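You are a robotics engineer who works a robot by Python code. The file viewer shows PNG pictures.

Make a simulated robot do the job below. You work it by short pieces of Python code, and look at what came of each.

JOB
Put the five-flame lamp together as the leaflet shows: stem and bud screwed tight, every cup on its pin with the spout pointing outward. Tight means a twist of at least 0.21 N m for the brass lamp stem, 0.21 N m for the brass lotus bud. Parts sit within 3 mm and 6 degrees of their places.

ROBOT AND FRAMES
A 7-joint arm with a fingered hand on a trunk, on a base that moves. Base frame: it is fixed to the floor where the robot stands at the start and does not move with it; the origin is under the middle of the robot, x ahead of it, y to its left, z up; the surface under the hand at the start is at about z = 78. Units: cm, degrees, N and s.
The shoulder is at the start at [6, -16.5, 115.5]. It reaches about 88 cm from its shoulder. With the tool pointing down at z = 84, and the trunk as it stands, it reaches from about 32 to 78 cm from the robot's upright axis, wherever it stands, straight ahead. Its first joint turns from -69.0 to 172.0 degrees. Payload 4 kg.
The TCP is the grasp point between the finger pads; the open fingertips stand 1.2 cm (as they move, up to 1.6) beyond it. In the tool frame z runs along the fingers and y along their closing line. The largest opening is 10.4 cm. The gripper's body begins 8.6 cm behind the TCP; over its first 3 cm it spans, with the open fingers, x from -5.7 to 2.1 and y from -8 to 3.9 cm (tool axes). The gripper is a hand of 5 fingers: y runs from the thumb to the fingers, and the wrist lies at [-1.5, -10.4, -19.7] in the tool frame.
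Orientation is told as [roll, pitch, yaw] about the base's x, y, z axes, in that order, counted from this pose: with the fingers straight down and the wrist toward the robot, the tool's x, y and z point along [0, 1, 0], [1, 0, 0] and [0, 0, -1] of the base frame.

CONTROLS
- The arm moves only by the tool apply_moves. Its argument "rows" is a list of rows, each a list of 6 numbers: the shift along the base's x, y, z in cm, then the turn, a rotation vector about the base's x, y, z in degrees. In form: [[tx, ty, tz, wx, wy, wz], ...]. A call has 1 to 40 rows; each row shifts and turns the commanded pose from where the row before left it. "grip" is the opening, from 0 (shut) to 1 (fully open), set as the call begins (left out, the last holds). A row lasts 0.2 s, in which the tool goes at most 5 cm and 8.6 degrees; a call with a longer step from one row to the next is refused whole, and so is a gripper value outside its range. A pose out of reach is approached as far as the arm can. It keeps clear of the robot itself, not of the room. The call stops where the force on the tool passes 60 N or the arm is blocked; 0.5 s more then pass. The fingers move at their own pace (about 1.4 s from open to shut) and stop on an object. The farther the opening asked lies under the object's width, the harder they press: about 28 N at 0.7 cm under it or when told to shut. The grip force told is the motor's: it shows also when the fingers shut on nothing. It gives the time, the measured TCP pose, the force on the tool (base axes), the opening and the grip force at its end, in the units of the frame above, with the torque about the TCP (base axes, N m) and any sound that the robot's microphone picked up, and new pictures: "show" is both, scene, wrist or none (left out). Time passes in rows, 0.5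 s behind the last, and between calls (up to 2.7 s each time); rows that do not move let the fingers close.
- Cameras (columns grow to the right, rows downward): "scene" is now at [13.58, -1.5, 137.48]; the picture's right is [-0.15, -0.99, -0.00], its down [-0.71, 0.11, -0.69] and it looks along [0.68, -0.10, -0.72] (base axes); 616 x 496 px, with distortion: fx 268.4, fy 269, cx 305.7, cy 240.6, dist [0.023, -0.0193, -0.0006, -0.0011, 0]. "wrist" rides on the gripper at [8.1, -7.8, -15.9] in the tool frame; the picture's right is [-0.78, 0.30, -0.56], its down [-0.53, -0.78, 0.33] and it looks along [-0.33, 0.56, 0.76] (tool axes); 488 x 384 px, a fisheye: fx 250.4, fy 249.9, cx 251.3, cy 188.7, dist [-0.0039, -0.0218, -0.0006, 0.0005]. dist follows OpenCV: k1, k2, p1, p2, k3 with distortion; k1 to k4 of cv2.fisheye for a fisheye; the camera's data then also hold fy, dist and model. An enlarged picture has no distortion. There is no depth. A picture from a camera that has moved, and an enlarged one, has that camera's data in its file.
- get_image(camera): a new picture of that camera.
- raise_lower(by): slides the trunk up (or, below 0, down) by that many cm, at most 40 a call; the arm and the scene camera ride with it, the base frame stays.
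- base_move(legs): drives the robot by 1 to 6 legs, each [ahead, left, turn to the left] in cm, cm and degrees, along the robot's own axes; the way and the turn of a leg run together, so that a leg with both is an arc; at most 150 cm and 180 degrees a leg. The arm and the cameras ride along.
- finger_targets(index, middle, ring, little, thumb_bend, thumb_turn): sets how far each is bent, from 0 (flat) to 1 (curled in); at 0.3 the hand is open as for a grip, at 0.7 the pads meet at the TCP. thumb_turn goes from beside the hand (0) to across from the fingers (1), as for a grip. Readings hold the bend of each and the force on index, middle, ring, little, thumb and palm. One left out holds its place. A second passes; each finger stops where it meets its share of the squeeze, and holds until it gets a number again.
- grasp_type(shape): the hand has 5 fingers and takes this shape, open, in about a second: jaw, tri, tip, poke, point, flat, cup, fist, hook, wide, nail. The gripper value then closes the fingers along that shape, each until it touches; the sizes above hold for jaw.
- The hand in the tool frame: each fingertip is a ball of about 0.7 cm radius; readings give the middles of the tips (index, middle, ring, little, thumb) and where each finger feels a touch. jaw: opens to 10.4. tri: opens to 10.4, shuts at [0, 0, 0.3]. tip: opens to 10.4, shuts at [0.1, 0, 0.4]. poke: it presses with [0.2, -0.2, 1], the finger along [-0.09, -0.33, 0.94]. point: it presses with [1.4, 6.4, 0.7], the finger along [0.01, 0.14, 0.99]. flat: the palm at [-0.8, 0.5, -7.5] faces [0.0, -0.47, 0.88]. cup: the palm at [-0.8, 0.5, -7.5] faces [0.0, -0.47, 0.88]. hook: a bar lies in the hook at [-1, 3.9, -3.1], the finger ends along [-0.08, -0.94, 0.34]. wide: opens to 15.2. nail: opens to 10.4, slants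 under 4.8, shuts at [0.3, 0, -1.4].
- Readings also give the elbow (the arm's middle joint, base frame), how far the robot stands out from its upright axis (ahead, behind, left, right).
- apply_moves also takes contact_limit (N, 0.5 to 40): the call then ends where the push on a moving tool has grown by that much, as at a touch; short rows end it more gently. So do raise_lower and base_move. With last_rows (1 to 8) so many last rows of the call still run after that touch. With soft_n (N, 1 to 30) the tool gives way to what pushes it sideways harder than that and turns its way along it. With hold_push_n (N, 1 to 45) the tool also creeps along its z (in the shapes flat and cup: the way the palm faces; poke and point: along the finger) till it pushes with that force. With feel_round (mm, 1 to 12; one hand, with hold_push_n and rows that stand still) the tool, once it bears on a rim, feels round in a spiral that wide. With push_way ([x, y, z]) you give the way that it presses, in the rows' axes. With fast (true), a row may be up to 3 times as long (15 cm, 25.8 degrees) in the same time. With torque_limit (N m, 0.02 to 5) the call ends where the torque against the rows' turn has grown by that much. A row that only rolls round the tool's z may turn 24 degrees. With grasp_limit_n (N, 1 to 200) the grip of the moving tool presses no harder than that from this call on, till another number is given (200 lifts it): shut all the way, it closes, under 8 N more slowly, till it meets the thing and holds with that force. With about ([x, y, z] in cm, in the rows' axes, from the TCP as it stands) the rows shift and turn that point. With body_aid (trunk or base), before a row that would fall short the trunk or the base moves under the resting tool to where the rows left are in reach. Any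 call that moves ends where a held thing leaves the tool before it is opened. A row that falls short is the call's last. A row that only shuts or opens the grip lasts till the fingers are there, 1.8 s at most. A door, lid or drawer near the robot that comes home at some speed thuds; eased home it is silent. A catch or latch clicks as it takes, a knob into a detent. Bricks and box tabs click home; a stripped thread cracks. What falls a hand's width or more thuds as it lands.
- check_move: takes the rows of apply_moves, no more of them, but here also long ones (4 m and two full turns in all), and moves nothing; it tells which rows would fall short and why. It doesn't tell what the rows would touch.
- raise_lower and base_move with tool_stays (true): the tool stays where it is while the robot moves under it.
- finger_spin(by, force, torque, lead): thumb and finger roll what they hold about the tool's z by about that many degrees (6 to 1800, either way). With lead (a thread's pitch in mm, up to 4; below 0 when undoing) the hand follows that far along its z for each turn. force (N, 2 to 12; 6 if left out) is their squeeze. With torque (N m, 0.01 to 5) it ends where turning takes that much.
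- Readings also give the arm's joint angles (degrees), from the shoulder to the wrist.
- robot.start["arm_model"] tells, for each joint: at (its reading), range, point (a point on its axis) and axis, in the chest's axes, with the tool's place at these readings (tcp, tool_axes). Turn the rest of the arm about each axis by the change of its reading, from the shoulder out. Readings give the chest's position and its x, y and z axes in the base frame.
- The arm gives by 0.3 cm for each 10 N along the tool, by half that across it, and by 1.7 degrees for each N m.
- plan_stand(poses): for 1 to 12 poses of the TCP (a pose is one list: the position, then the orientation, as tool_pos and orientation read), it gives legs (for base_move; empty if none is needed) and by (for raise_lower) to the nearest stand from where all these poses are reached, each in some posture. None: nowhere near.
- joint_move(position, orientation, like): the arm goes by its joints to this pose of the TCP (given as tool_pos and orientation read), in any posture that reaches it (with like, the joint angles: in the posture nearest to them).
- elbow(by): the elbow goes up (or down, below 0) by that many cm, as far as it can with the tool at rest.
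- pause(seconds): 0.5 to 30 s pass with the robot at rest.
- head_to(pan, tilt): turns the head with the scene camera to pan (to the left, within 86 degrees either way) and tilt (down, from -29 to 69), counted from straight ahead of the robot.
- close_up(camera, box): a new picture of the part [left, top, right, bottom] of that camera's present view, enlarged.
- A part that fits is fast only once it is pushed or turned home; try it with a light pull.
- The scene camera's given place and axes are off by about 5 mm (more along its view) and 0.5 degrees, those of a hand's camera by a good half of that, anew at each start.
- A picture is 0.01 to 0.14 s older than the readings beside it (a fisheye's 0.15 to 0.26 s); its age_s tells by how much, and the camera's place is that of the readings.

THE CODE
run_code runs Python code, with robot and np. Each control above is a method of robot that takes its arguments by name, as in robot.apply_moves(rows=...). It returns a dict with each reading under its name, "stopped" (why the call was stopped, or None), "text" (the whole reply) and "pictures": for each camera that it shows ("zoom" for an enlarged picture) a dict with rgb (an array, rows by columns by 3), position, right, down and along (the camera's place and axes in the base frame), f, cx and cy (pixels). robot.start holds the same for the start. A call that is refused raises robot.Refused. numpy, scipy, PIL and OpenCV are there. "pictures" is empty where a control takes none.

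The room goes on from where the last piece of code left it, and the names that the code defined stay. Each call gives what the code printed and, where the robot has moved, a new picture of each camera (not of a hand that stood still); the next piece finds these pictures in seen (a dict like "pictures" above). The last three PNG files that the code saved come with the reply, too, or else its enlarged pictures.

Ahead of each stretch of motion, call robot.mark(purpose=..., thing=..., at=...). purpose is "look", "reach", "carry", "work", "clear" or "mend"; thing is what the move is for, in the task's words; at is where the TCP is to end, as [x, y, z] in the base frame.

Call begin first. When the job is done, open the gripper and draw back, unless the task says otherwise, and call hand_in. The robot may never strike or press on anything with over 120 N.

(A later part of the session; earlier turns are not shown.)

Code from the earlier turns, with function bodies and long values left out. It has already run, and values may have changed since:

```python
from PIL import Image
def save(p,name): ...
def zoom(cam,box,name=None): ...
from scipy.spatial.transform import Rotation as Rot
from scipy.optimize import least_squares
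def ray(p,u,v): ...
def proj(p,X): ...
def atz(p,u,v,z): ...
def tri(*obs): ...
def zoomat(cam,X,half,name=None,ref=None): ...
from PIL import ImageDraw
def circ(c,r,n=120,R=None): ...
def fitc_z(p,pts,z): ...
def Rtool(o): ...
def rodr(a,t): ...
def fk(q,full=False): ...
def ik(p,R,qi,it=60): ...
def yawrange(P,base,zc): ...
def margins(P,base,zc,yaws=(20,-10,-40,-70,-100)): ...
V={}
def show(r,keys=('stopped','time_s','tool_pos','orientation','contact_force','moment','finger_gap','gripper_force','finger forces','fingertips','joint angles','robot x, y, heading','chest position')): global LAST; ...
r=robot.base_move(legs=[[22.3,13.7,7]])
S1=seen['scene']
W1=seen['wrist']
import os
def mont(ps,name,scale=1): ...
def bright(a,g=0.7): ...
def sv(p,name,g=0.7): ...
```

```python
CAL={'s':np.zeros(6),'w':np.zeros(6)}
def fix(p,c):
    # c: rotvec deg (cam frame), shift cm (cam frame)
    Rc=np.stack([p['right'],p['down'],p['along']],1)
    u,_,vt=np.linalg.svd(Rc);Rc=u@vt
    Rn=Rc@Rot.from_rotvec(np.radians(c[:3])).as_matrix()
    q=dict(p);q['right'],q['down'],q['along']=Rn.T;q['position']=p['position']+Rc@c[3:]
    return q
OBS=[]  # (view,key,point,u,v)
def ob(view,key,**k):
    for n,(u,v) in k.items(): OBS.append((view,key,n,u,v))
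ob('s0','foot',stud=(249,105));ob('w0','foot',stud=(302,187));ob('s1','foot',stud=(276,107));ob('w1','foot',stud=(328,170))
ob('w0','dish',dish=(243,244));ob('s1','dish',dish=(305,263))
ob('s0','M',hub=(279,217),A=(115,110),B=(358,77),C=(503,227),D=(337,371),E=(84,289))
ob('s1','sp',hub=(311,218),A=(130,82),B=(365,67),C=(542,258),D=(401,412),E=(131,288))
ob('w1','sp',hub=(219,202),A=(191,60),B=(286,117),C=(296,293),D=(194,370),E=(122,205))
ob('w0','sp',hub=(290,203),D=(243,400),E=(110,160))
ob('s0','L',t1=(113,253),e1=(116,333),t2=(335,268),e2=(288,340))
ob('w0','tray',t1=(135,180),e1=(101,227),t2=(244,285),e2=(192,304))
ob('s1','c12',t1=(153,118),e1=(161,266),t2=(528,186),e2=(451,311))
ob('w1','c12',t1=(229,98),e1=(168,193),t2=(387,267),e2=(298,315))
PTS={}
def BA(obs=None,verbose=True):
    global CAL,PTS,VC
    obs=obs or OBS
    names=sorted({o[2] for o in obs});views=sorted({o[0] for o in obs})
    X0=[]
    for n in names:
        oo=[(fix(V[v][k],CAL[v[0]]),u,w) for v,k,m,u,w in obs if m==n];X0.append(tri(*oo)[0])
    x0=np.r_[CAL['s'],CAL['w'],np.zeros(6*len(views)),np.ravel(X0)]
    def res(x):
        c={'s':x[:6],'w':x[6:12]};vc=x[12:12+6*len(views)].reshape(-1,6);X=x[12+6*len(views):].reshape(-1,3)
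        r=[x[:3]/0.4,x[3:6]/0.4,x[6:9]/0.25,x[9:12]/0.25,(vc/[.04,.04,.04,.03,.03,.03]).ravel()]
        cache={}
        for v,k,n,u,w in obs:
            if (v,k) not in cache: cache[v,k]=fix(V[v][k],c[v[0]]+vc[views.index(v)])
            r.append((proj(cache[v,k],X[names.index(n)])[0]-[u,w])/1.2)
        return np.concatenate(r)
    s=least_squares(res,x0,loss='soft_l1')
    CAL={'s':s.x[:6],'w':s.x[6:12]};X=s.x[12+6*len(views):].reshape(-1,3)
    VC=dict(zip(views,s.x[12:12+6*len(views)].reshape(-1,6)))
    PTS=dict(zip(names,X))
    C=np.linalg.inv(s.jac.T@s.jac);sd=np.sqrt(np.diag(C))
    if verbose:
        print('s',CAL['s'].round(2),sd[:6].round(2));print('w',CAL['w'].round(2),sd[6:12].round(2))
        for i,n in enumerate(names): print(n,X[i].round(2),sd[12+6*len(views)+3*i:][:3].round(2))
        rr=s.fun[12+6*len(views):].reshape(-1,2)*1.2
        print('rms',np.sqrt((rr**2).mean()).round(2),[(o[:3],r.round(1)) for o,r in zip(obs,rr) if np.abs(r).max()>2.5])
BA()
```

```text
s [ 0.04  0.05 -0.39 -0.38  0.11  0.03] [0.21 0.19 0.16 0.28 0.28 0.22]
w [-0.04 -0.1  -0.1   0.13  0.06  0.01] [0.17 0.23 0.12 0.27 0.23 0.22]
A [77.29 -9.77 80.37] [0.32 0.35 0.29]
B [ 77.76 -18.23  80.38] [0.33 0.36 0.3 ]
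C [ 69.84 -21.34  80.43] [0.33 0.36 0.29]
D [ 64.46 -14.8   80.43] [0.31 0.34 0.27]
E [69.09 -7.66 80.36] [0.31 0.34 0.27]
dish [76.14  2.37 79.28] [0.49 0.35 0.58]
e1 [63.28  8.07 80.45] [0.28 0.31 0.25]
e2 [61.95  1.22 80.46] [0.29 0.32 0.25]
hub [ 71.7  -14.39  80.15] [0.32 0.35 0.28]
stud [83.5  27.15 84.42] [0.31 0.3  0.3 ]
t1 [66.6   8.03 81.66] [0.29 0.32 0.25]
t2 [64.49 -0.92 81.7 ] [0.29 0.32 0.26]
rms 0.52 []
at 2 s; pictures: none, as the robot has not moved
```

```python
from scipy.ndimage import map_coordinates,gaussian_filter
def G(v,k): return fix(V[v][k],CAL[v[0]]+VC.get(v,np.zeros(6)))
def edgepts(p,P,w=5,thr=2.0,sig=0.9):
    # P: dense 3d curve; returns found edge points, normals, index
    uv=proj(p,P);t=np.gradient(uv,axis=0);t/=np.linalg.norm(t,axis=1)[:,None]+1e-9;n=np.c_[t[:,1],-t[:,0]]
    if '_g' not in p or p['_g'][0]!=sig: p['_g']=(sig,[gaussian_filter(bright(p['rgb']).astype(float)[...,c],sig) for c in range(3)])
    s=np.arange(-w-0.5,w+0.51,0.25);out=[]
    H,W=p['rgb'].shape[:2]
    for i in range(len(P)):
        if not(w+2<uv[i,0]<W-w-2 and w+2<uv[i,1]<H-w-2):continue
        pr=0
        for dt in(-1.5,0,1.5):
            xy=uv[i]+s[:,None]*n[i]+dt*t[i]
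            pr=pr+np.stack([map_coordinates(g,[xy[:,1],xy[:,0]],order=1) for g in p['_g'][1]],1)/3
        gr=np.linalg.norm(pr[4:]-pr[:-4],axis=1);ss=s[2:-2]
        j=int(np.argmax(gr*np.exp(-0.5*(ss/(w*0.9))**2)))
        if gr[j]>thr and 0<j<len(gr)-1: out.append((i,uv[i]+ss[j]*n[i],n[i],gr[j]))
    return out
def fitmodel(fn,x0,pics,ws=(5,3,2),prior=None,thr=2.0,verbose=True):
    # fn(x,pic_index)->list of curves
    x=np.array(x0,float)
    for w in ws:
        E=[[edgepts(p,c,w,thr) for c in fn(x,i)] for i,p in enumerate(pics)]
        def res(y):
            r=[]
            for i,p in enumerate(pics):
                for c,e in zip(fn(y,i),E[i]):
                    if not e: continue
                    uv=proj(p,c[[a[0] for a in e]])
                    r.append(((uv-np.array([a[1] for a in e]))*np.array([a[2] for a in e])).sum(1))
            if prior is not None: r.append(prior(y))
            return np.concatenate(r)
        s=least_squares(res,x,loss='cauchy',f_scale=0.7);x=s.x
    if verbose: print(x.round(2),'n',len(s.fun),'med',np.median(np.abs(s.fun)).round(2))
    return x
def draw(p,curves,name=None,pts=(),sc=1.5,g=0.7):
    im=Image.fromarray(bright(p['rgb'],g));im=im.resize((int(im.width*sc),int(im.height*sc)),Image.BICUBIC);d=ImageDraw.Draw(im)
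    for c in curves:
        for u,v in (proj(p,c)+0.5)*sc-0.5: d.point((u,v),fill=(255,0,255));d.point((u+1,v),fill=(255,0,255))
    for X in pts:
        u,v=(proj(p,X)[0]+0.5)*sc-0.5;d.line([u-5,v,u+5,v],fill=(0,255,255));d.line([u,v-5,u,v+5],fill=(0,255,255))
    if name: im.save(name)
    return np.array(im)
def dishfn(x,i=0): return [circ([x[0],x[1],x[2]],x[3]),circ([x[0],x[1],x[2]],x[4]),circ([x[0],x[1],x[5]],x[6],40),circ([x[0],x[1],x[5]],x[7],60)]
pics=[G('w0','dish'),G('s1','dish'),G('s0','L')]
xd=fitmodel(dishfn,[76.14,2.37,80.3,6.04,5.75,79.28,0.42,1.35],pics)
draw(pics[1],dishfn(xd)+[circ([xd[0],xd[1],78.5],5.7)],'a.png')
def footfn(x,i=0): return [circ([x[0],x[1],x[2]],x[3],60),circ([x[0],x[1],x[4]],x[5],24),circ([x[0],x[1],x[6]],x[7])]
pics=[G('w1','foot'),G('s1','foot'),G('s0','foot'),G('w0','foot')]
xf=fitmodel(footfn,[83.5,27.15,82.9,1.35,84.42,0.35,78.4,7.2],pics)
mont([draw(pics[0],footfn(xf)),draw(pics[1],footfn(xf))],'b.png')
p=G('s1','dish')
for uv in [(76,60),(12,480),(105,35),(600,88)]: print([atz(p,*uv,z).round(2) for z in (79,79.5)])
print(tri((G('s0','L'),133,7),(G('s1','dish'),103,35),(G('w0','tray'),240,22)))
```

```text
[76.3   2.34 80.06  6.1   5.79 79.06  0.44  1.4 ] n 954 med 0.24
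[83.44 27.16 82.91  1.4  84.38  0.4  78.33  7.19] n 796 med 0.25
[array([84.5 ,  8.61, 79.  ]), array([84.08,  8.67, 79.5 ])]
[array([69.18, 11.52, 79.  ]), array([68.88, 11.55, 79.5 ])]
[array([85.55,  7.59, 79.  ]), array([85.12,  7.65, 79.5 ])]
[array([82.94, -8.13, 79.  ]), array([82.52, -7.93, 79.5 ])]
(array([85.43,  7.85, 79.05]), [0.25, 0.19, 0.44])
at 2 s; pictures: a.png, b.png
```

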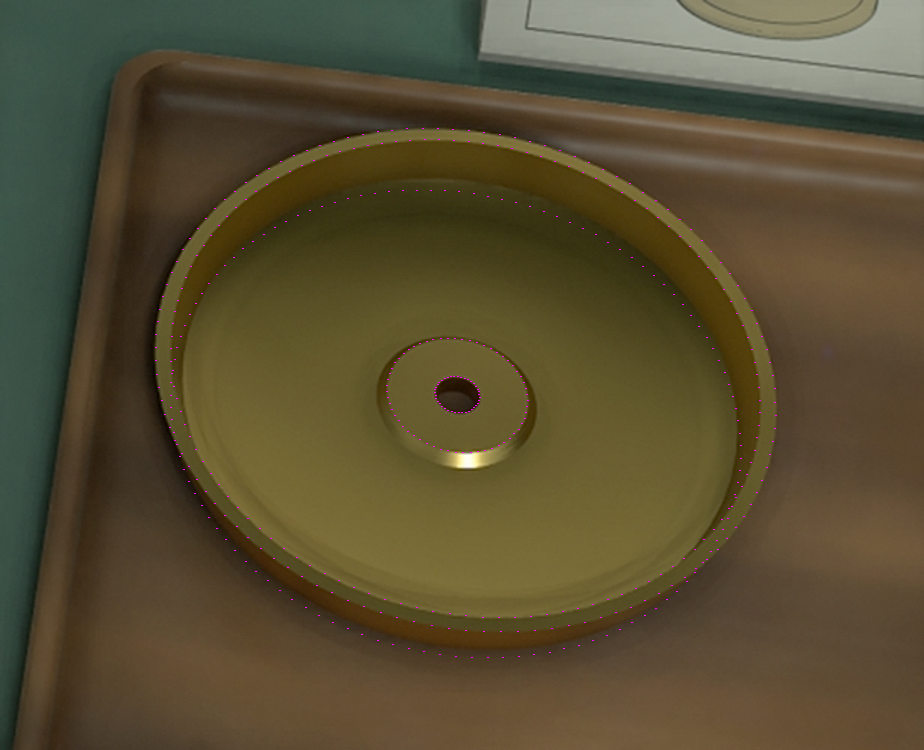

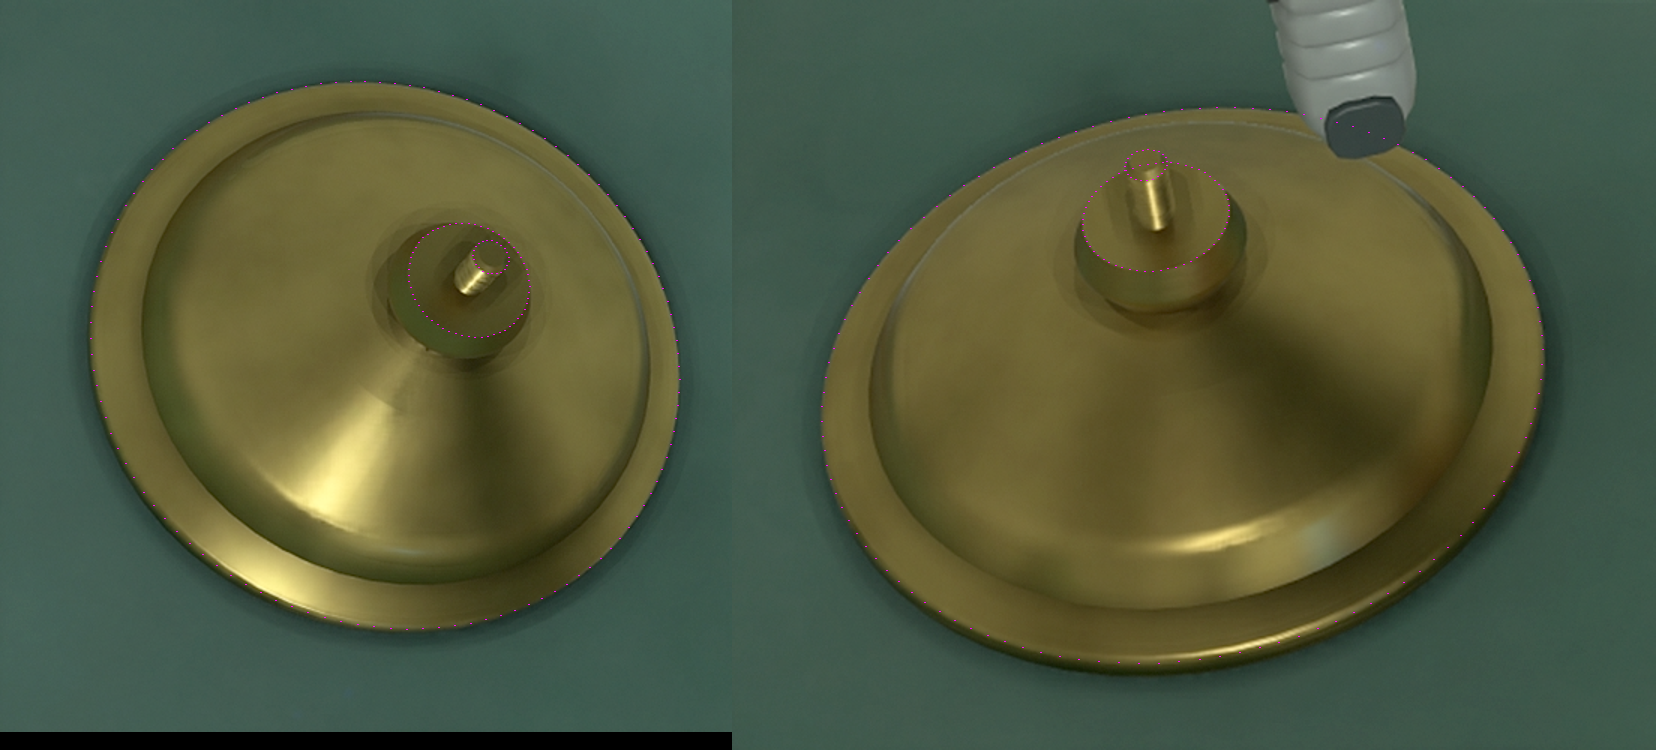

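```python
def cur(r=None):
    r=r or LAST
    return np.array(r['tool_pos'],float),Rtool(r['orientation'])
def mkrows(wps,ori=None,vmax=4.0,wmax=7.0,rot_span=(0,1),cut=3,start=None,nmin=1):
    p0,Ra=start or cur()
    P=np.array([p0]+[np.array(w,float) for w in wps])
    for _ in range(cut if len(P)>2 else 0):
        Q=[P[0]]
        for i in range(len(P)-1):
            a,b=P[i],P[i+1]
            if i>0:Q.append(.75*a+.25*b)
            if i<len(P)-2:Q.append(.25*a+.75*b)
        Q.append(P[-1]);P=np.array(Q)
    s=np.r_[0,np.cumsum(np.linalg.norm(np.diff(P,axis=0),axis=1))]+np.arange(len(P))*1e-9
    Rb=Ra if ori is None else (ori if np.shape(ori)==(3,3) else Rtool(ori))
    rv=Rot.from_matrix(Rb@Ra.T).as_rotvec(degrees=True)
    for n in range(nmin,41):
        t=np.linspace(0,1,n+1)
        a=min(0.3,2.5/n)
        f=np.where(t<a,t*t/(2*a*(1-a)),np.where(t>1-a,1-(1-t)**2/(2*a*(1-a)),(t-a/2)/(1-a)))
        X=np.stack([np.interp(f*s[-1],s,P[:,k]) for k in range(3)],1)
        g=np.clip((f-rot_span[0])/(rot_span[1]-rot_span[0]),0,1)
        rows=np.c_[np.diff(X,axis=0),np.diff(g)[:,None]*rv]
        if np.linalg.norm(rows[:,:3],axis=1).max()<=vmax and np.linalg.norm(rows[:,3:],axis=1).max()<=wmax: break
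    return rows.round(4).tolist()
def chk(rows):
    r=robot.check_move(rows=rows);print(len(rows),'rows;',r['text'][:400]);return r
def yawv(y): y=np.radians(y);return np.array([-np.sin(y),np.cos(y),0]),np.array([np.cos(y),np.sin(y),0])  # tool x, tool y
ex,ey=yawv(-55)
tgt=np.array([76.3,2.34,86.0])+0.5*ex
rows=mkrows([[76,4,100],tgt],[0,0,-55],rot_span=(0,0.9));chk(rows)
robot.mark(purpose='reach',thing='drip dish of the lamp',at=[float(tgt[0]),float(tgt[1]),79.4])
r=robot.grasp_type(shape='wide');show(r,('fingertips','finger_gap','bend'))
r=robot.apply_moves(rows=rows,grip=0.92);show(r)
```

```text
13 rows; every row is in reach
fingertips at the last pose, as now bent (base frame): [[80.4, -1.7, 85.7], [79.0, -2.7, 85.6], [77.7, -3.7, 86.0], [76.3, -4.4, 87.9], [73.2, 7.6, 85.8]]
fingertips : [[0.63, 8.08, -1.35], [-1.08, 8.15, -1.34], [-2.87, 8.14, -1.47], [-4.59, 7.62, -3.62], [0.18, -8.33, -1.49]]
finger_gap : 15.14
bend : [0.15, 0.17, 0.15, 0.01, 0.0, 1.0]
stopped : None
time_s : 7.0
tool_pos : [76.62, 2.87, 86.04]
orientation : [0.0, 0.2, -54.8]
contact_force : [-0.4, -0.2, 0.3]
moment : [-0.02, 0.05, 0.0]
finger_gap : 14.01
gripper_force : 0.1
finger forces : [0.0, 0.1, 0.0, 0.0, 0.0, 0.1]
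fingertips : [[0.65, 7.6, -0.86], [-1.02, 7.69, -0.78], [-2.74, 7.78, -1.25], [-4.35, 7.31, -3.21], [0.02, -7.79, -0.86]]
joint angles : [81.6, 41.9, -95.4, 106.6, -128.7, 104.0, -54.0]
robot x, y, heading : [21.14, 14.39, 7.0]
chest position : [21.54, 14.46, 115.17]
at 7 s; pictures: scene, wrist
```

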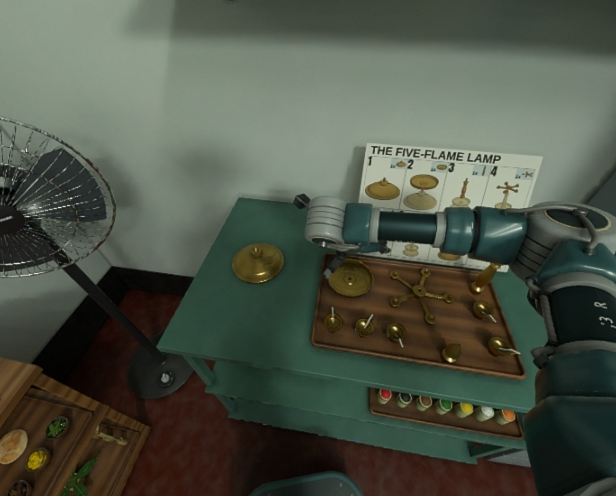

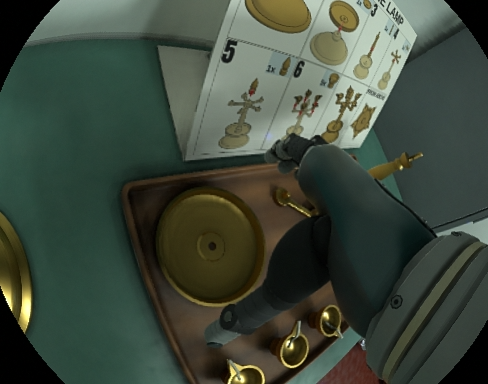

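```python
V['w2']={'full':seen['wrist']};V['s2']={'full':seen['scene']}
V['w2']['leaf']=zoom('wrist',[310,65,395,150],'a.png')
V['w2']['stem']=zoom('wrist',[365,130,435,200]);
V['w2']['dish']=zoom('wrist',[150,182,275,307])
V['w2']['hole']=zoom('wrist',[180,214,245,279])
V['w2']['c']=zoom('wrist',[268,300,352,384])
V['s2']['dish']=zoom('scene',[315,250,385,306])
V['s2']['leaf']=zoom('scene',[358,135,548,215])
mont([bright(V['w2'][k]['rgb']) for k in('stem','hole','c')],'b.png')
mont([V['s2']['leaf'],bright(V['w2']['dish']['rgb'])],'c.png')
print(LAST['elbow'])
```

```text
[57.81, -18.65, 111.0]
at 7 s; pictures: a.png, b.png, c.png
```

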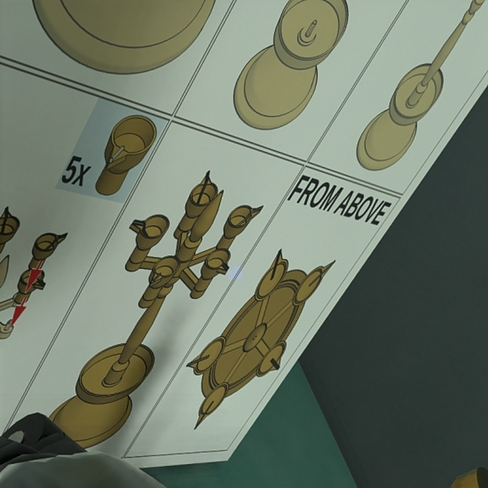

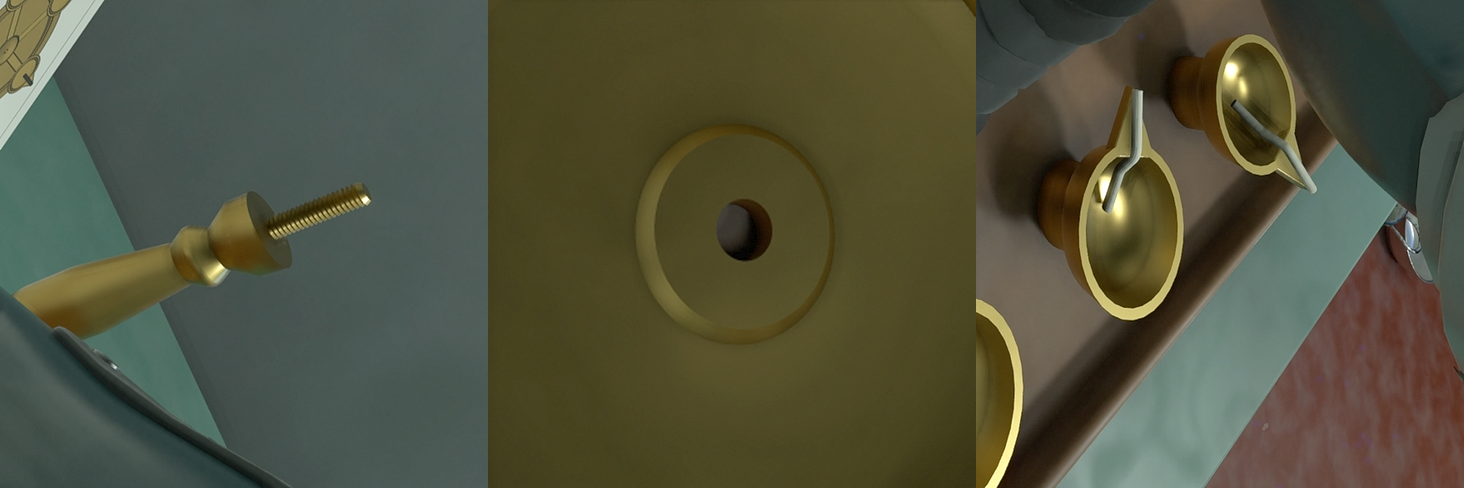

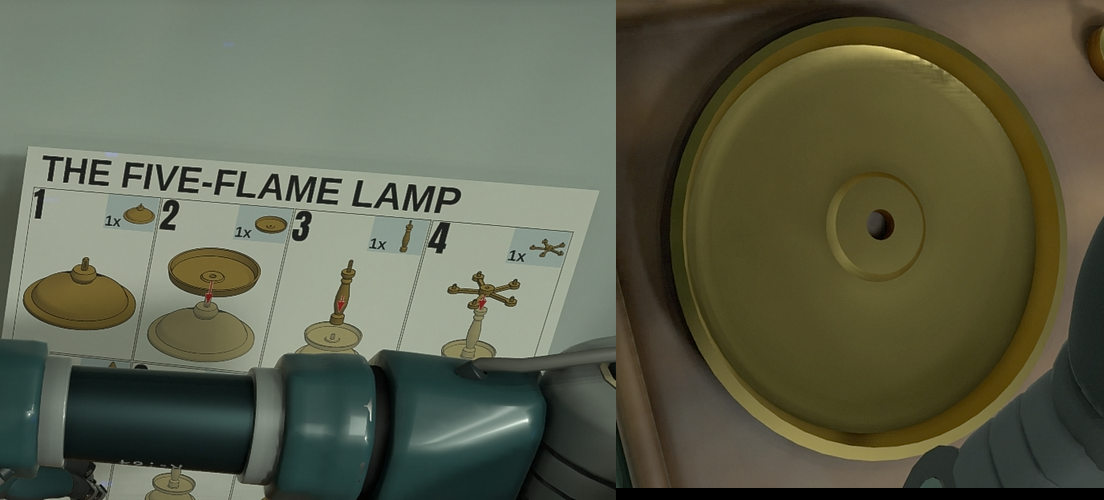

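```python
ob('w2','hole',dish=(256.5,230));ob('w2','c',t2=(161,91),e2=(132,208),t3=(337,188))
ob('s0','L',t3=(471,396));ob('w0','tray',t3=(260,423))
ob('s2','dish',dish=(305,263))
pe=edgepts
mont([bright(V['s2']['dish']['rgb']),bright(V['s1']['c3']['rgb'])],'a.png')
OBS.pop()
BA()
xd=fitmodel(dishfn,xd,[G('w2','dish'),G('w2','hole'),G('s1','dish'),G('w0','dish')],ws=(8,5,3,2))
for v,k in [('w2','dish'),('s1','dish'),('w0','dish')]:
    fitmodel(lambda x,i:dishfn(np.r_[x[:2],xd[2:]]),xd[:2],[G(v,k)])
```

```text
s [-0.01 -0.01 -0.38 -0.48  0.03  0.11] [0.18 0.16 0.14 0.2  0.24 0.19]
w [-0.02 -0.16 -0.1   0.08 -0.05  0.03] [0.16 0.19 0.11 0.17 0.14 0.19]
A [77.36 -9.6  80.35] [0.14 0.1  0.28]
B [ 77.84 -18.05  80.35] [0.14 0.1  0.29]
C [ 69.92 -21.16  80.41] [0.14 0.1  0.28]
D [ 64.53 -14.63  80.41] [0.13 0.09 0.26]
E [69.15 -7.49 80.35] [0.12 0.09 0.26]
dish [76.42  2.48 78.97] [0.1  0.09 0.27]
e1 [63.34  8.23 80.45] [0.12 0.08 0.25]
e2 [62.03  1.38 80.44] [0.11 0.08 0.24]
hub [ 71.77 -14.22  80.13] [0.13 0.09 0.27]
stud [83.54 27.31 84.43] [0.16 0.1  0.29]
t1 [66.66  8.19 81.66] [0.12 0.08 0.25]
t2 [64.54 -0.74 81.7 ] [0.11 0.08 0.25]
t3 [57.17 -5.41 81.74] [0.12 0.08 0.25]
rms 0.55 []
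[76.43  2.49 79.97  6.12  5.81 78.97  0.45  1.41] n 1114 med 0.29
[76.44  2.49] n 338 med 0.81
[76.41  2.49] n 338 med 0.25
[76.43  2.49] n 337 med 0.25
at 7 s; pictures: a.png
```

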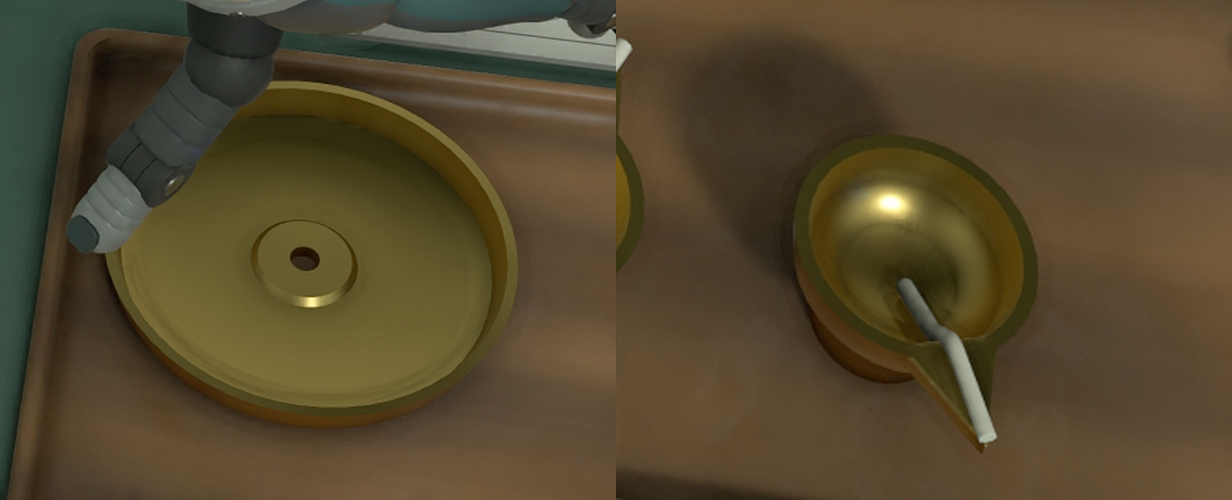

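```python
ex,ey=yawv(-55)
tgt=np.array([76.43,2.49,79.3])+0.5*ex
r=robot.apply_moves(rows=mkrows([tgt],[0,0,-55],vmax=2.2));show(r,('stopped','tool_pos','orientation','contact_force'))
r=robot.apply_moves(rows=[[0]*6]*2,grip=0.72,grasp_limit_n=16);show(r)
```

```text
stopped : None
tool_pos : [76.71, 2.62, 79.38]
orientation : [0.1, -0.1, -55.3]
contact_force : [-0.8, 0.1, 0.1]
stopped : None
time_s : 9.9
tool_pos : [76.66, 2.57, 79.57]
orientation : [0.1, -0.3, -55.2]
contact_force : [-1.9, -0.4, 4.4]
moment : [0.12, 0.0, 0.02]
finger_gap : 11.2
gripper_force : 14.1
finger forces : [13.4, 5.9, 2.3, 0.2, 22.3, 0.1]
fingertips : [[0.57, 6.53, 0.0], [-1.15, 6.17, 0.16], [-2.8, 5.95, 0.0], [-4.3, 5.34, -1.84], [0.24, -6.45, -0.07]]
joint angles : [75.7, 40.2, -98.9, 101.8, -134.5, 98.1, -51.3]
robot x, y, heading : [21.14, 14.39, 7.0]
chest position : [21.31, 14.39, 115.24]
at 10 s; pictures: scene, wrist
```

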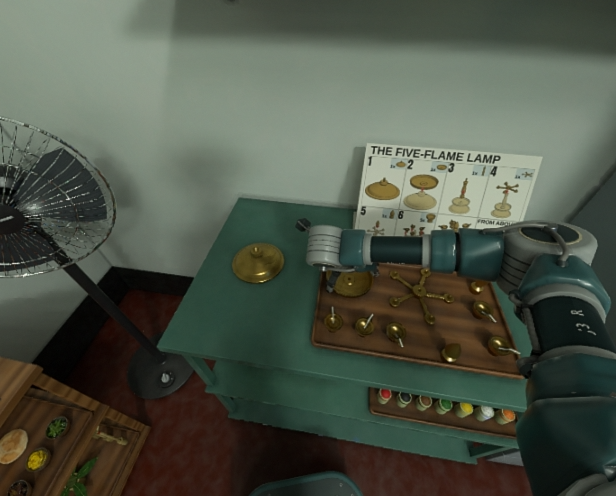

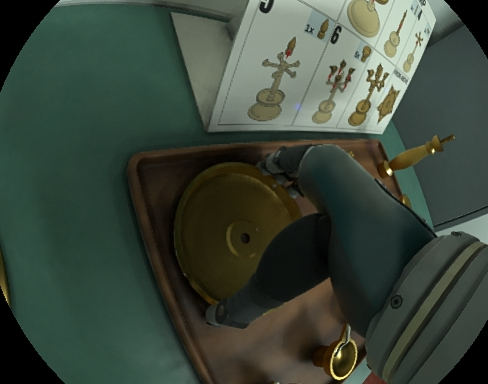

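```python
V['w3']={'full':seen['wrist']};V['s3']={'full':seen['scene']}
V['w3']['dish']=zoom('wrist',[160,145,330,330]);V['w3']['stem']=zoom('wrist',[375,115,460,200])
V['s3']['dish']=zoom('scene',[315,250,385,306])
x=fitmodel(lambda x,i:dishfn(np.r_[x[:2],xd[2]+x[2],xd[3:5],xd[5]+x[2],xd[6:]]),[xd[0],xd[1],0],[G('w3','dish'),G('s3','dish')],ws=(8,5,3))
mont([draw(G('w3','dish'),dishfn(xd)),draw(G('s3','dish'),dishfn(xd))],'a.png')
sv(V['w3']['stem'],'b.png')
```

```text
[76.45  2.52 -0.11] n 499 med 0.5
at 10 s; pictures: a.png, b.png
```

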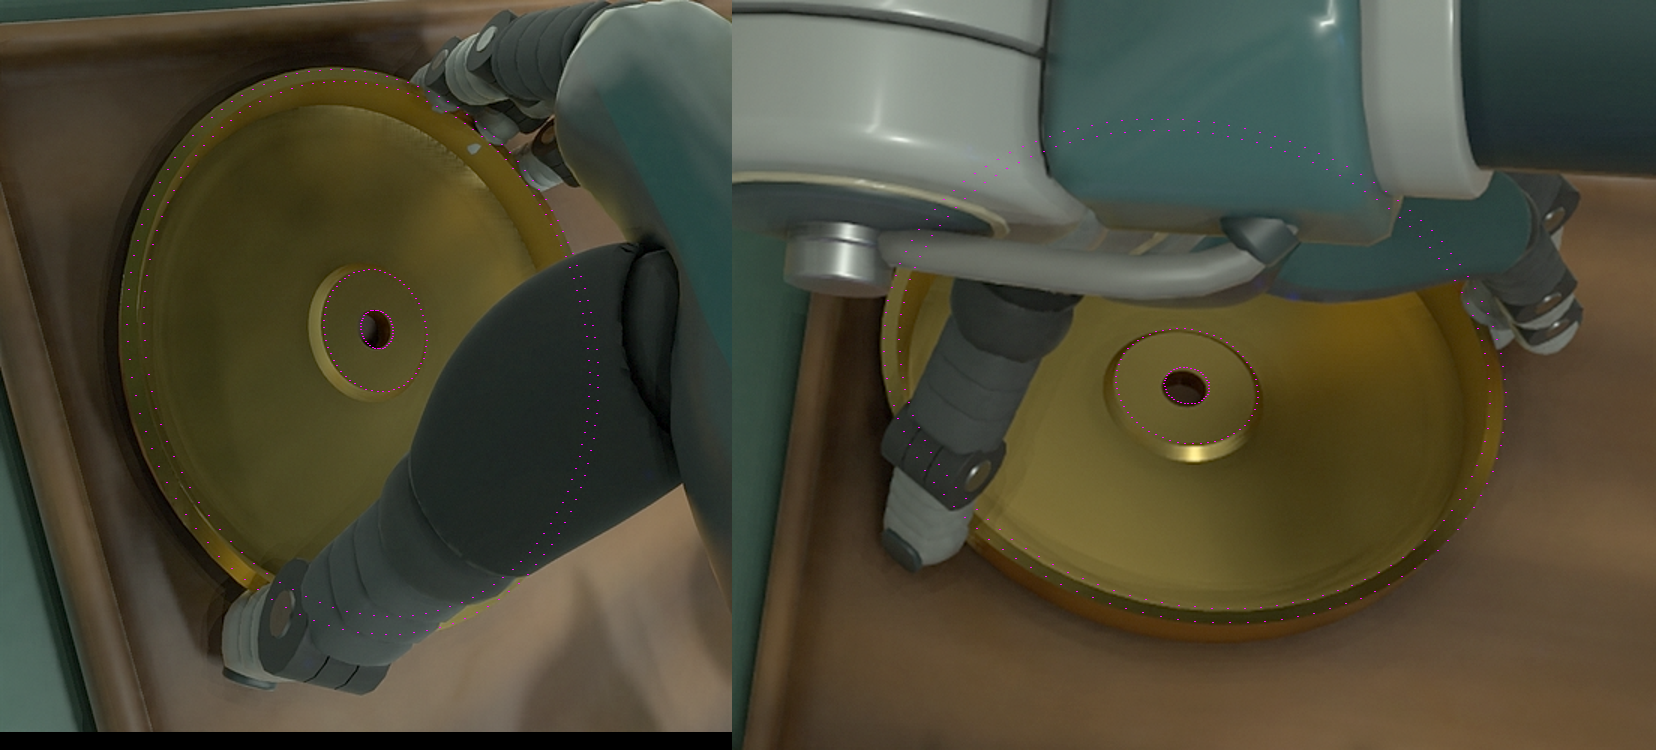

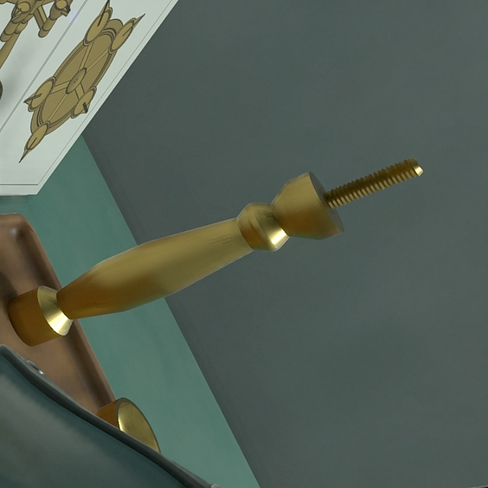

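```python
xf=fitmodel(footfn,xf+[0.1,0.15,0,0,0,0,0,0],[G('w1','foot'),G('s1','foot'),G('s0','foot'),G('w0','foot')])
p,R=cur()
off=np.array([76.45,2.52,0])-p*[1,1,0]
tgt=np.array([xf[0],xf[1],86.8])-off
rows=mkrows([p+[0,0,7],tgt+[-1,-4,3.5],tgt],[0,0,-55],vmax=3.0);chk(rows)
robot.mark(purpose='carry',thing='drip dish of the lamp',at=[float(tgt[0]),float(tgt[1]),84.2])
r=robot.apply_moves(rows=rows+[[0]*6]*2);show(r)
```

```text
[83.48 27.32 82.92  1.4  84.39  0.4  78.34  7.19] n 795 med 0.25
14 rows; every row is in reach
fingertips at the last pose, as now bent (base frame): [[88.0, 22.5, 86.5], [86.5, 21.8, 86.3], [84.9, 21.0, 86.5], [83.4, 20.6, 88.3], [80.2, 32.8, 86.6]]
stopped : stopped in row 11: the held thing left the tool; the commanded pose is now the measured one
time_s : 12.5
tool_pos : [81.31, 18.16, 89.01]
orientation : [0.2, 0.0, -54.8]
contact_force : [-0.1, -0.2, 0.5]
moment : [0.01, 0.02, -0.01]
finger_gap : 10.75
gripper_force : 0.0
finger forces : [0.0, 0.1, 0.0, 0.1, 0.1, 0.0]
fingertips : [[0.64, 6.12, 0.11], [-1.11, 6.07, 0.29], [-2.71, 6.24, -0.16], [-4.26, 5.85, -2.11], [-0.05, -6.2, -0.01]]
joint angles : [88.5, 15.2, -98.7, 82.1, -119.4, 104.1, -52.3]
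robot x, y, heading : [21.14, 14.38, 7.0]
chest position : [21.45, 14.53, 115.25]
at 12 s; pictures: scene, wrist
```

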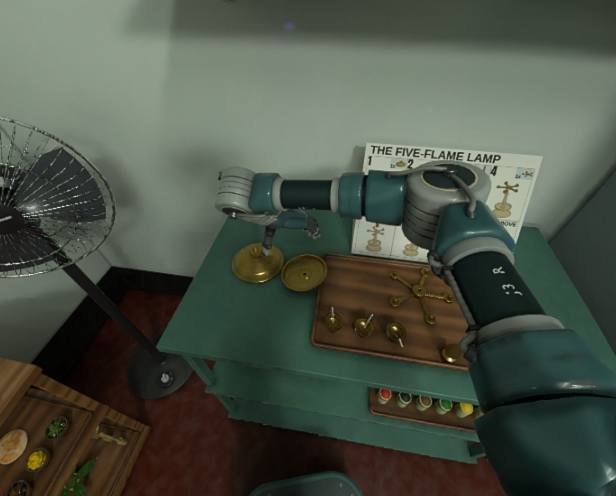

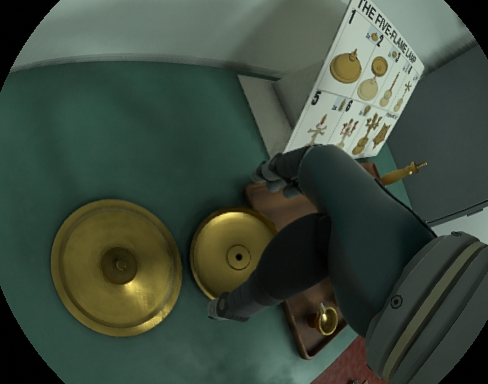

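```python
print(LAST['text'])
V['w4']={'full':seen['wrist']};V['s4']={'full':seen['scene']}
V['w4']['dish']=zoom('wrist',[178,195,300,317]);V['w4']['foot']=zoom('wrist',[45,192,190,340]);V['w4']['stud']=zoom('wrist',[90,235,150,295])
V['w4']['tips']=zoom('wrist',[238,140,318,220])
V['s4']['dish']=zoom('scene',[272,246,338,299]);V['s4']['foot']=zoom('scene',[226,236,292,289]);V['s4']['hand']=zoom('scene',[250,198,330,262])
mont([bright(V['w4']['dish']['rgb']),bright(V['s4']['dish']['rgb'])],'a.png')
mont([draw(G('w4','foot'),footfn(xf),sc=1),draw(G('w4','stud'),footfn(xf),sc=1),draw(G('s4','foot'),footfn(xf),sc=1)],'b.png')
p,R=cur();tips=p+np.array(LAST['fingertips'])@R.T
def ball(pic,c,r=0.7):
    d=c-pic['position'];d/=np.linalg.norm(d);a=np.cross(d,[0.3,0.2,1]);a/=np.linalg.norm(a);return circ(c,r,40,np.stack([a,np.cross(d,a),d],1))
mont([draw(G(*k),[ball(G(*k),t) for t in tips]) for k in [('w4','tips'),('s4','hand')]],'c.png')
```

```text
time_s: 12.5
tool_pos: [81.31, 18.16, 89.01]
orientation: [0.2, 0.0, -54.8]
contact_force: [-0.1, -0.2, 0.5]
moment: [0.01, 0.02, -0.01]
finger_gap: 10.75
gripper_force: 0.0
shape: wide
bend: [0.29, 0.29, 0.28, 0.28, 0.35, 0.97]
finger forces: [0.0, 0.1, 0.0, 0.1, 0.1, 0.0]
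fingertips: [[0.64, 6.12, 0.11], [-1.11, 6.07, 0.29], [-2.71, 6.24, -0.16], [-4.26, 5.85, -2.11], [-0.05, -6.2, -0.01]]
joint angles: [88.5, 15.2, -98.7, 82.1, -119.4, 104.1, -52.3]
elbow: [62.91, -3.94, 113.82]
joints allow a turn about the tool's z of: [90.0, -110.0]
trunk travel left (down, up): [-64.7, 26.3]
robot x, y, heading: [21.14, 14.38, 7.0]
stands out: [64.5, 24.0, 24.0, 30.7]
chest position: [21.45, 14.53, 115.25]
chest axes: [[0.9926, 0.1215, -0.0029], [-0.1215, 0.9926, 0.0024], [0.0032, -0.002, 1.0]]
head pan, tilt: [-8.8, 46.0]
stopped in row 11: the held thing left the tool; the commanded pose is now the measured one
at 12 s; pictures: a.png, b.png, c.png
```

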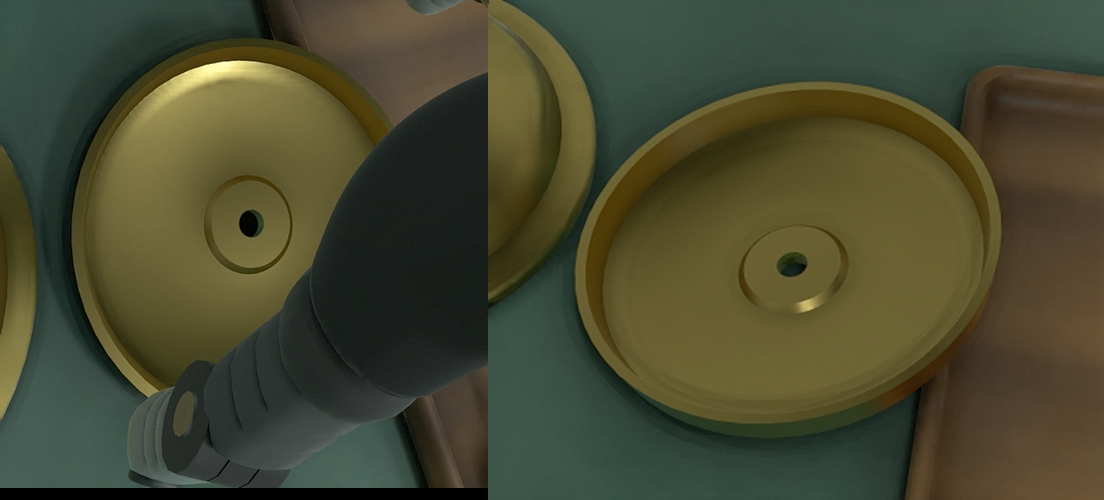

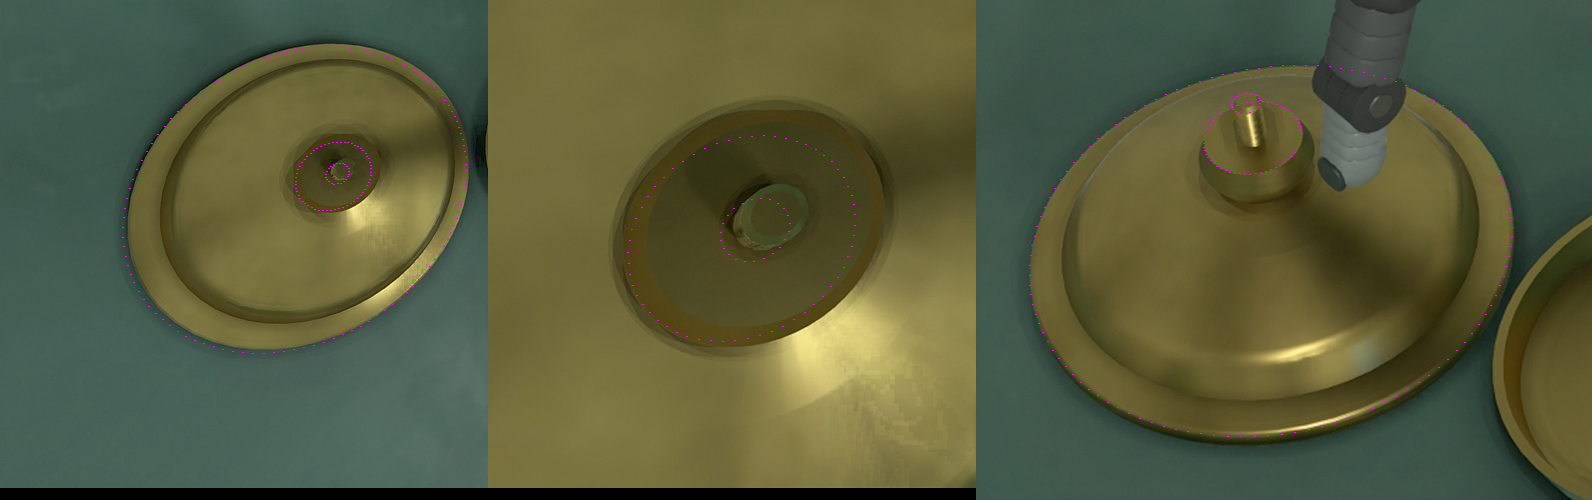

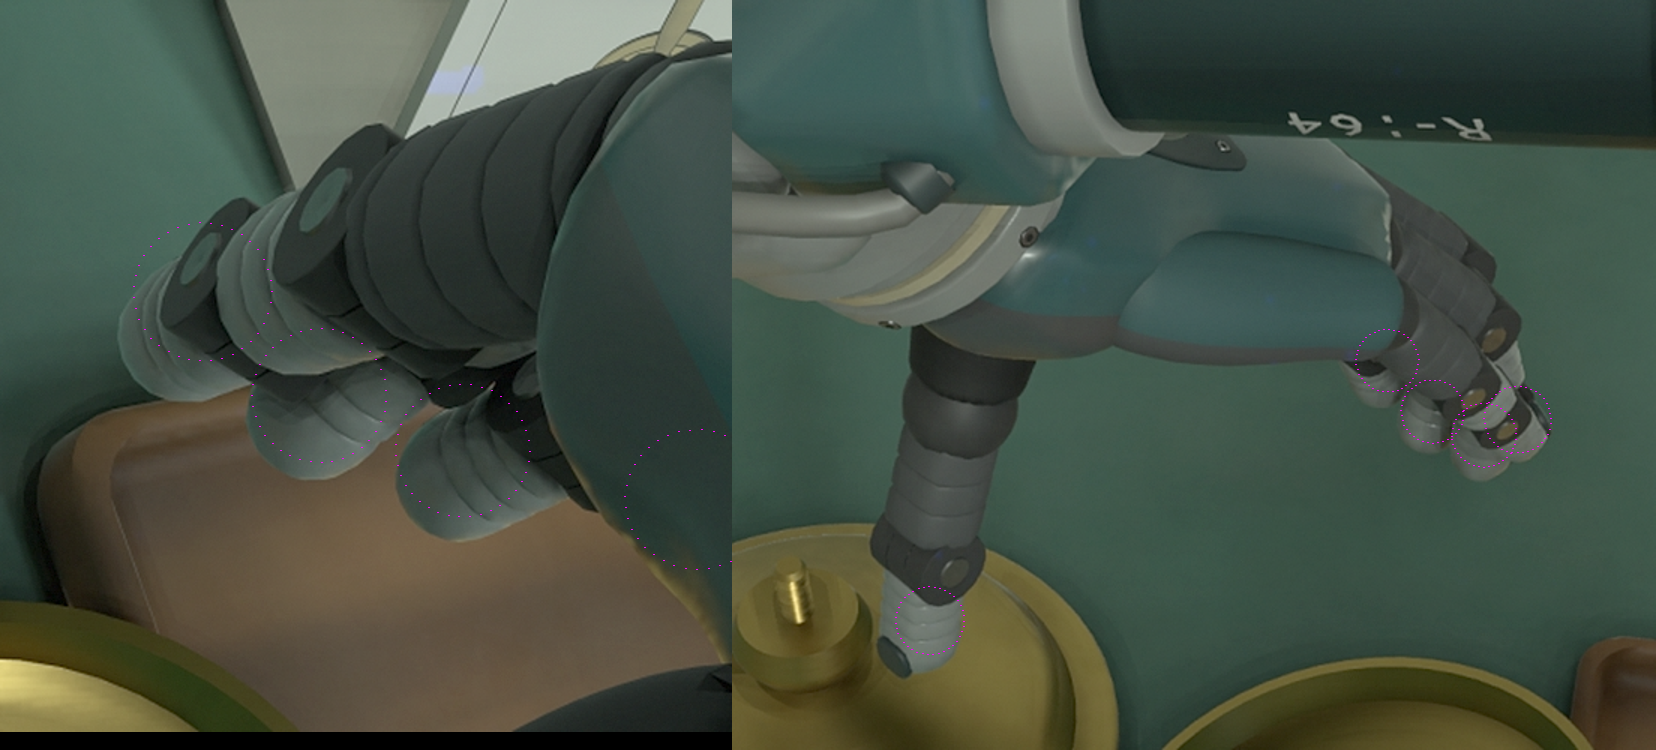

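```python
ob('w4','stud',stud=(283,216));ob('s4','foot',stud=(270,103))
ob('w4','dish',dish2=(251,224));ob('s4','dish',dish2=(304,264))
ob('w2','stem',stemtop=(364,194));ob('w3','stem',stemtop=(419,168))
V['w4']['stem']=zoom('wrist',[372,140,440,208]);V['w4']['leaf']=zoom('wrist',[280,70,400,190]);V['w4']['c']=zoom('wrist',[295,295,360,360])
V['s4']['c12']=zoom('scene',[316,298,382,346])
mont([bright(V['w4'][k]['rgb']) for k in('stem','c')]+[bright(V['s4']['c12']['rgb'])],'a.png')
r0=robot.start;p,R=cur(r0);tips=p+np.array(r0['fingertips'])@R.T
mont([draw(G(*k),[ball(G(*k),t) for t in tips]) for k in [('w0','sp'),('s0','L')]],'b.png')
BA()
print({k:v.round(2) for k,v in VC.items()})
```

```text
s [-0.07 -0.02 -0.26 -0.36  0.03  0.1 ] [0.19 0.14 0.14 0.2  0.24 0.19]
w [-0.06 -0.27 -0.04  0.18  0.08  0.02] [0.15 0.21 0.11 0.19 0.12 0.19]
A [77.2  -9.67 80.31] [0.13 0.09 0.29]
B [ 77.67 -18.12  80.29] [0.13 0.09 0.29]
C [ 69.76 -21.22  80.35] [0.13 0.09 0.29]
D [ 64.38 -14.68  80.38] [0.12 0.08 0.27]
E [69.01 -7.55 80.32] [0.12 0.08 0.27]
dish [76.29  2.41 78.92] [0.1  0.08 0.28]
dish2 [77.94 14.17 79.35] [0.1  0.08 0.28]
e1 [63.22  8.16 80.48] [0.11 0.08 0.25]
e2 [61.9   1.32 80.44] [0.11 0.07 0.25]
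hub [ 71.62 -14.28  80.09] [0.12 0.08 0.28]
stemtop [ 72.41 -28.7   93.81] [0.14 0.49 0.28]
stud [83.39 27.17 84.49] [0.1  0.09 0.28]
t1 [66.53  8.12 81.67] [0.11 0.08 0.26]
t2 [64.41 -0.8  81.69] [0.11 0.07 0.26]
t3 [57.03 -5.46 81.73] [0.11 0.08 0.26]
rms 0.56 []
{'s0': array([-0.01,  0.01, -0.01,  0.01,  0.  , -0.  ]), 's1': array([-0.01, -0.02,  0.  , -0.01,  0.01,  0.  ]), 's4': array([ 0.02,  0.01,  0.  ,  0.  , -0.01,  0.  ]), 'w0': array([ 0.01, -0.03,  0.  , -0.02, -0.01,  0.  ]), 'w1': array([-0.01,  0.02,  0.01,  0.01,  0.01,  0.01]), 'w2': array([ 0.03,  0.02, -0.01,  0.04, -0.05,  0.01]), 'w3': array([-0.  ,  0.  ,  0.01,  0.  ,  0.  , -0.  ]), 'w4': array([-0.01, -0.02, -0.  , -0.02,  0.02, -0.02])}
at 12 s; pictures: a.png, b.png
```

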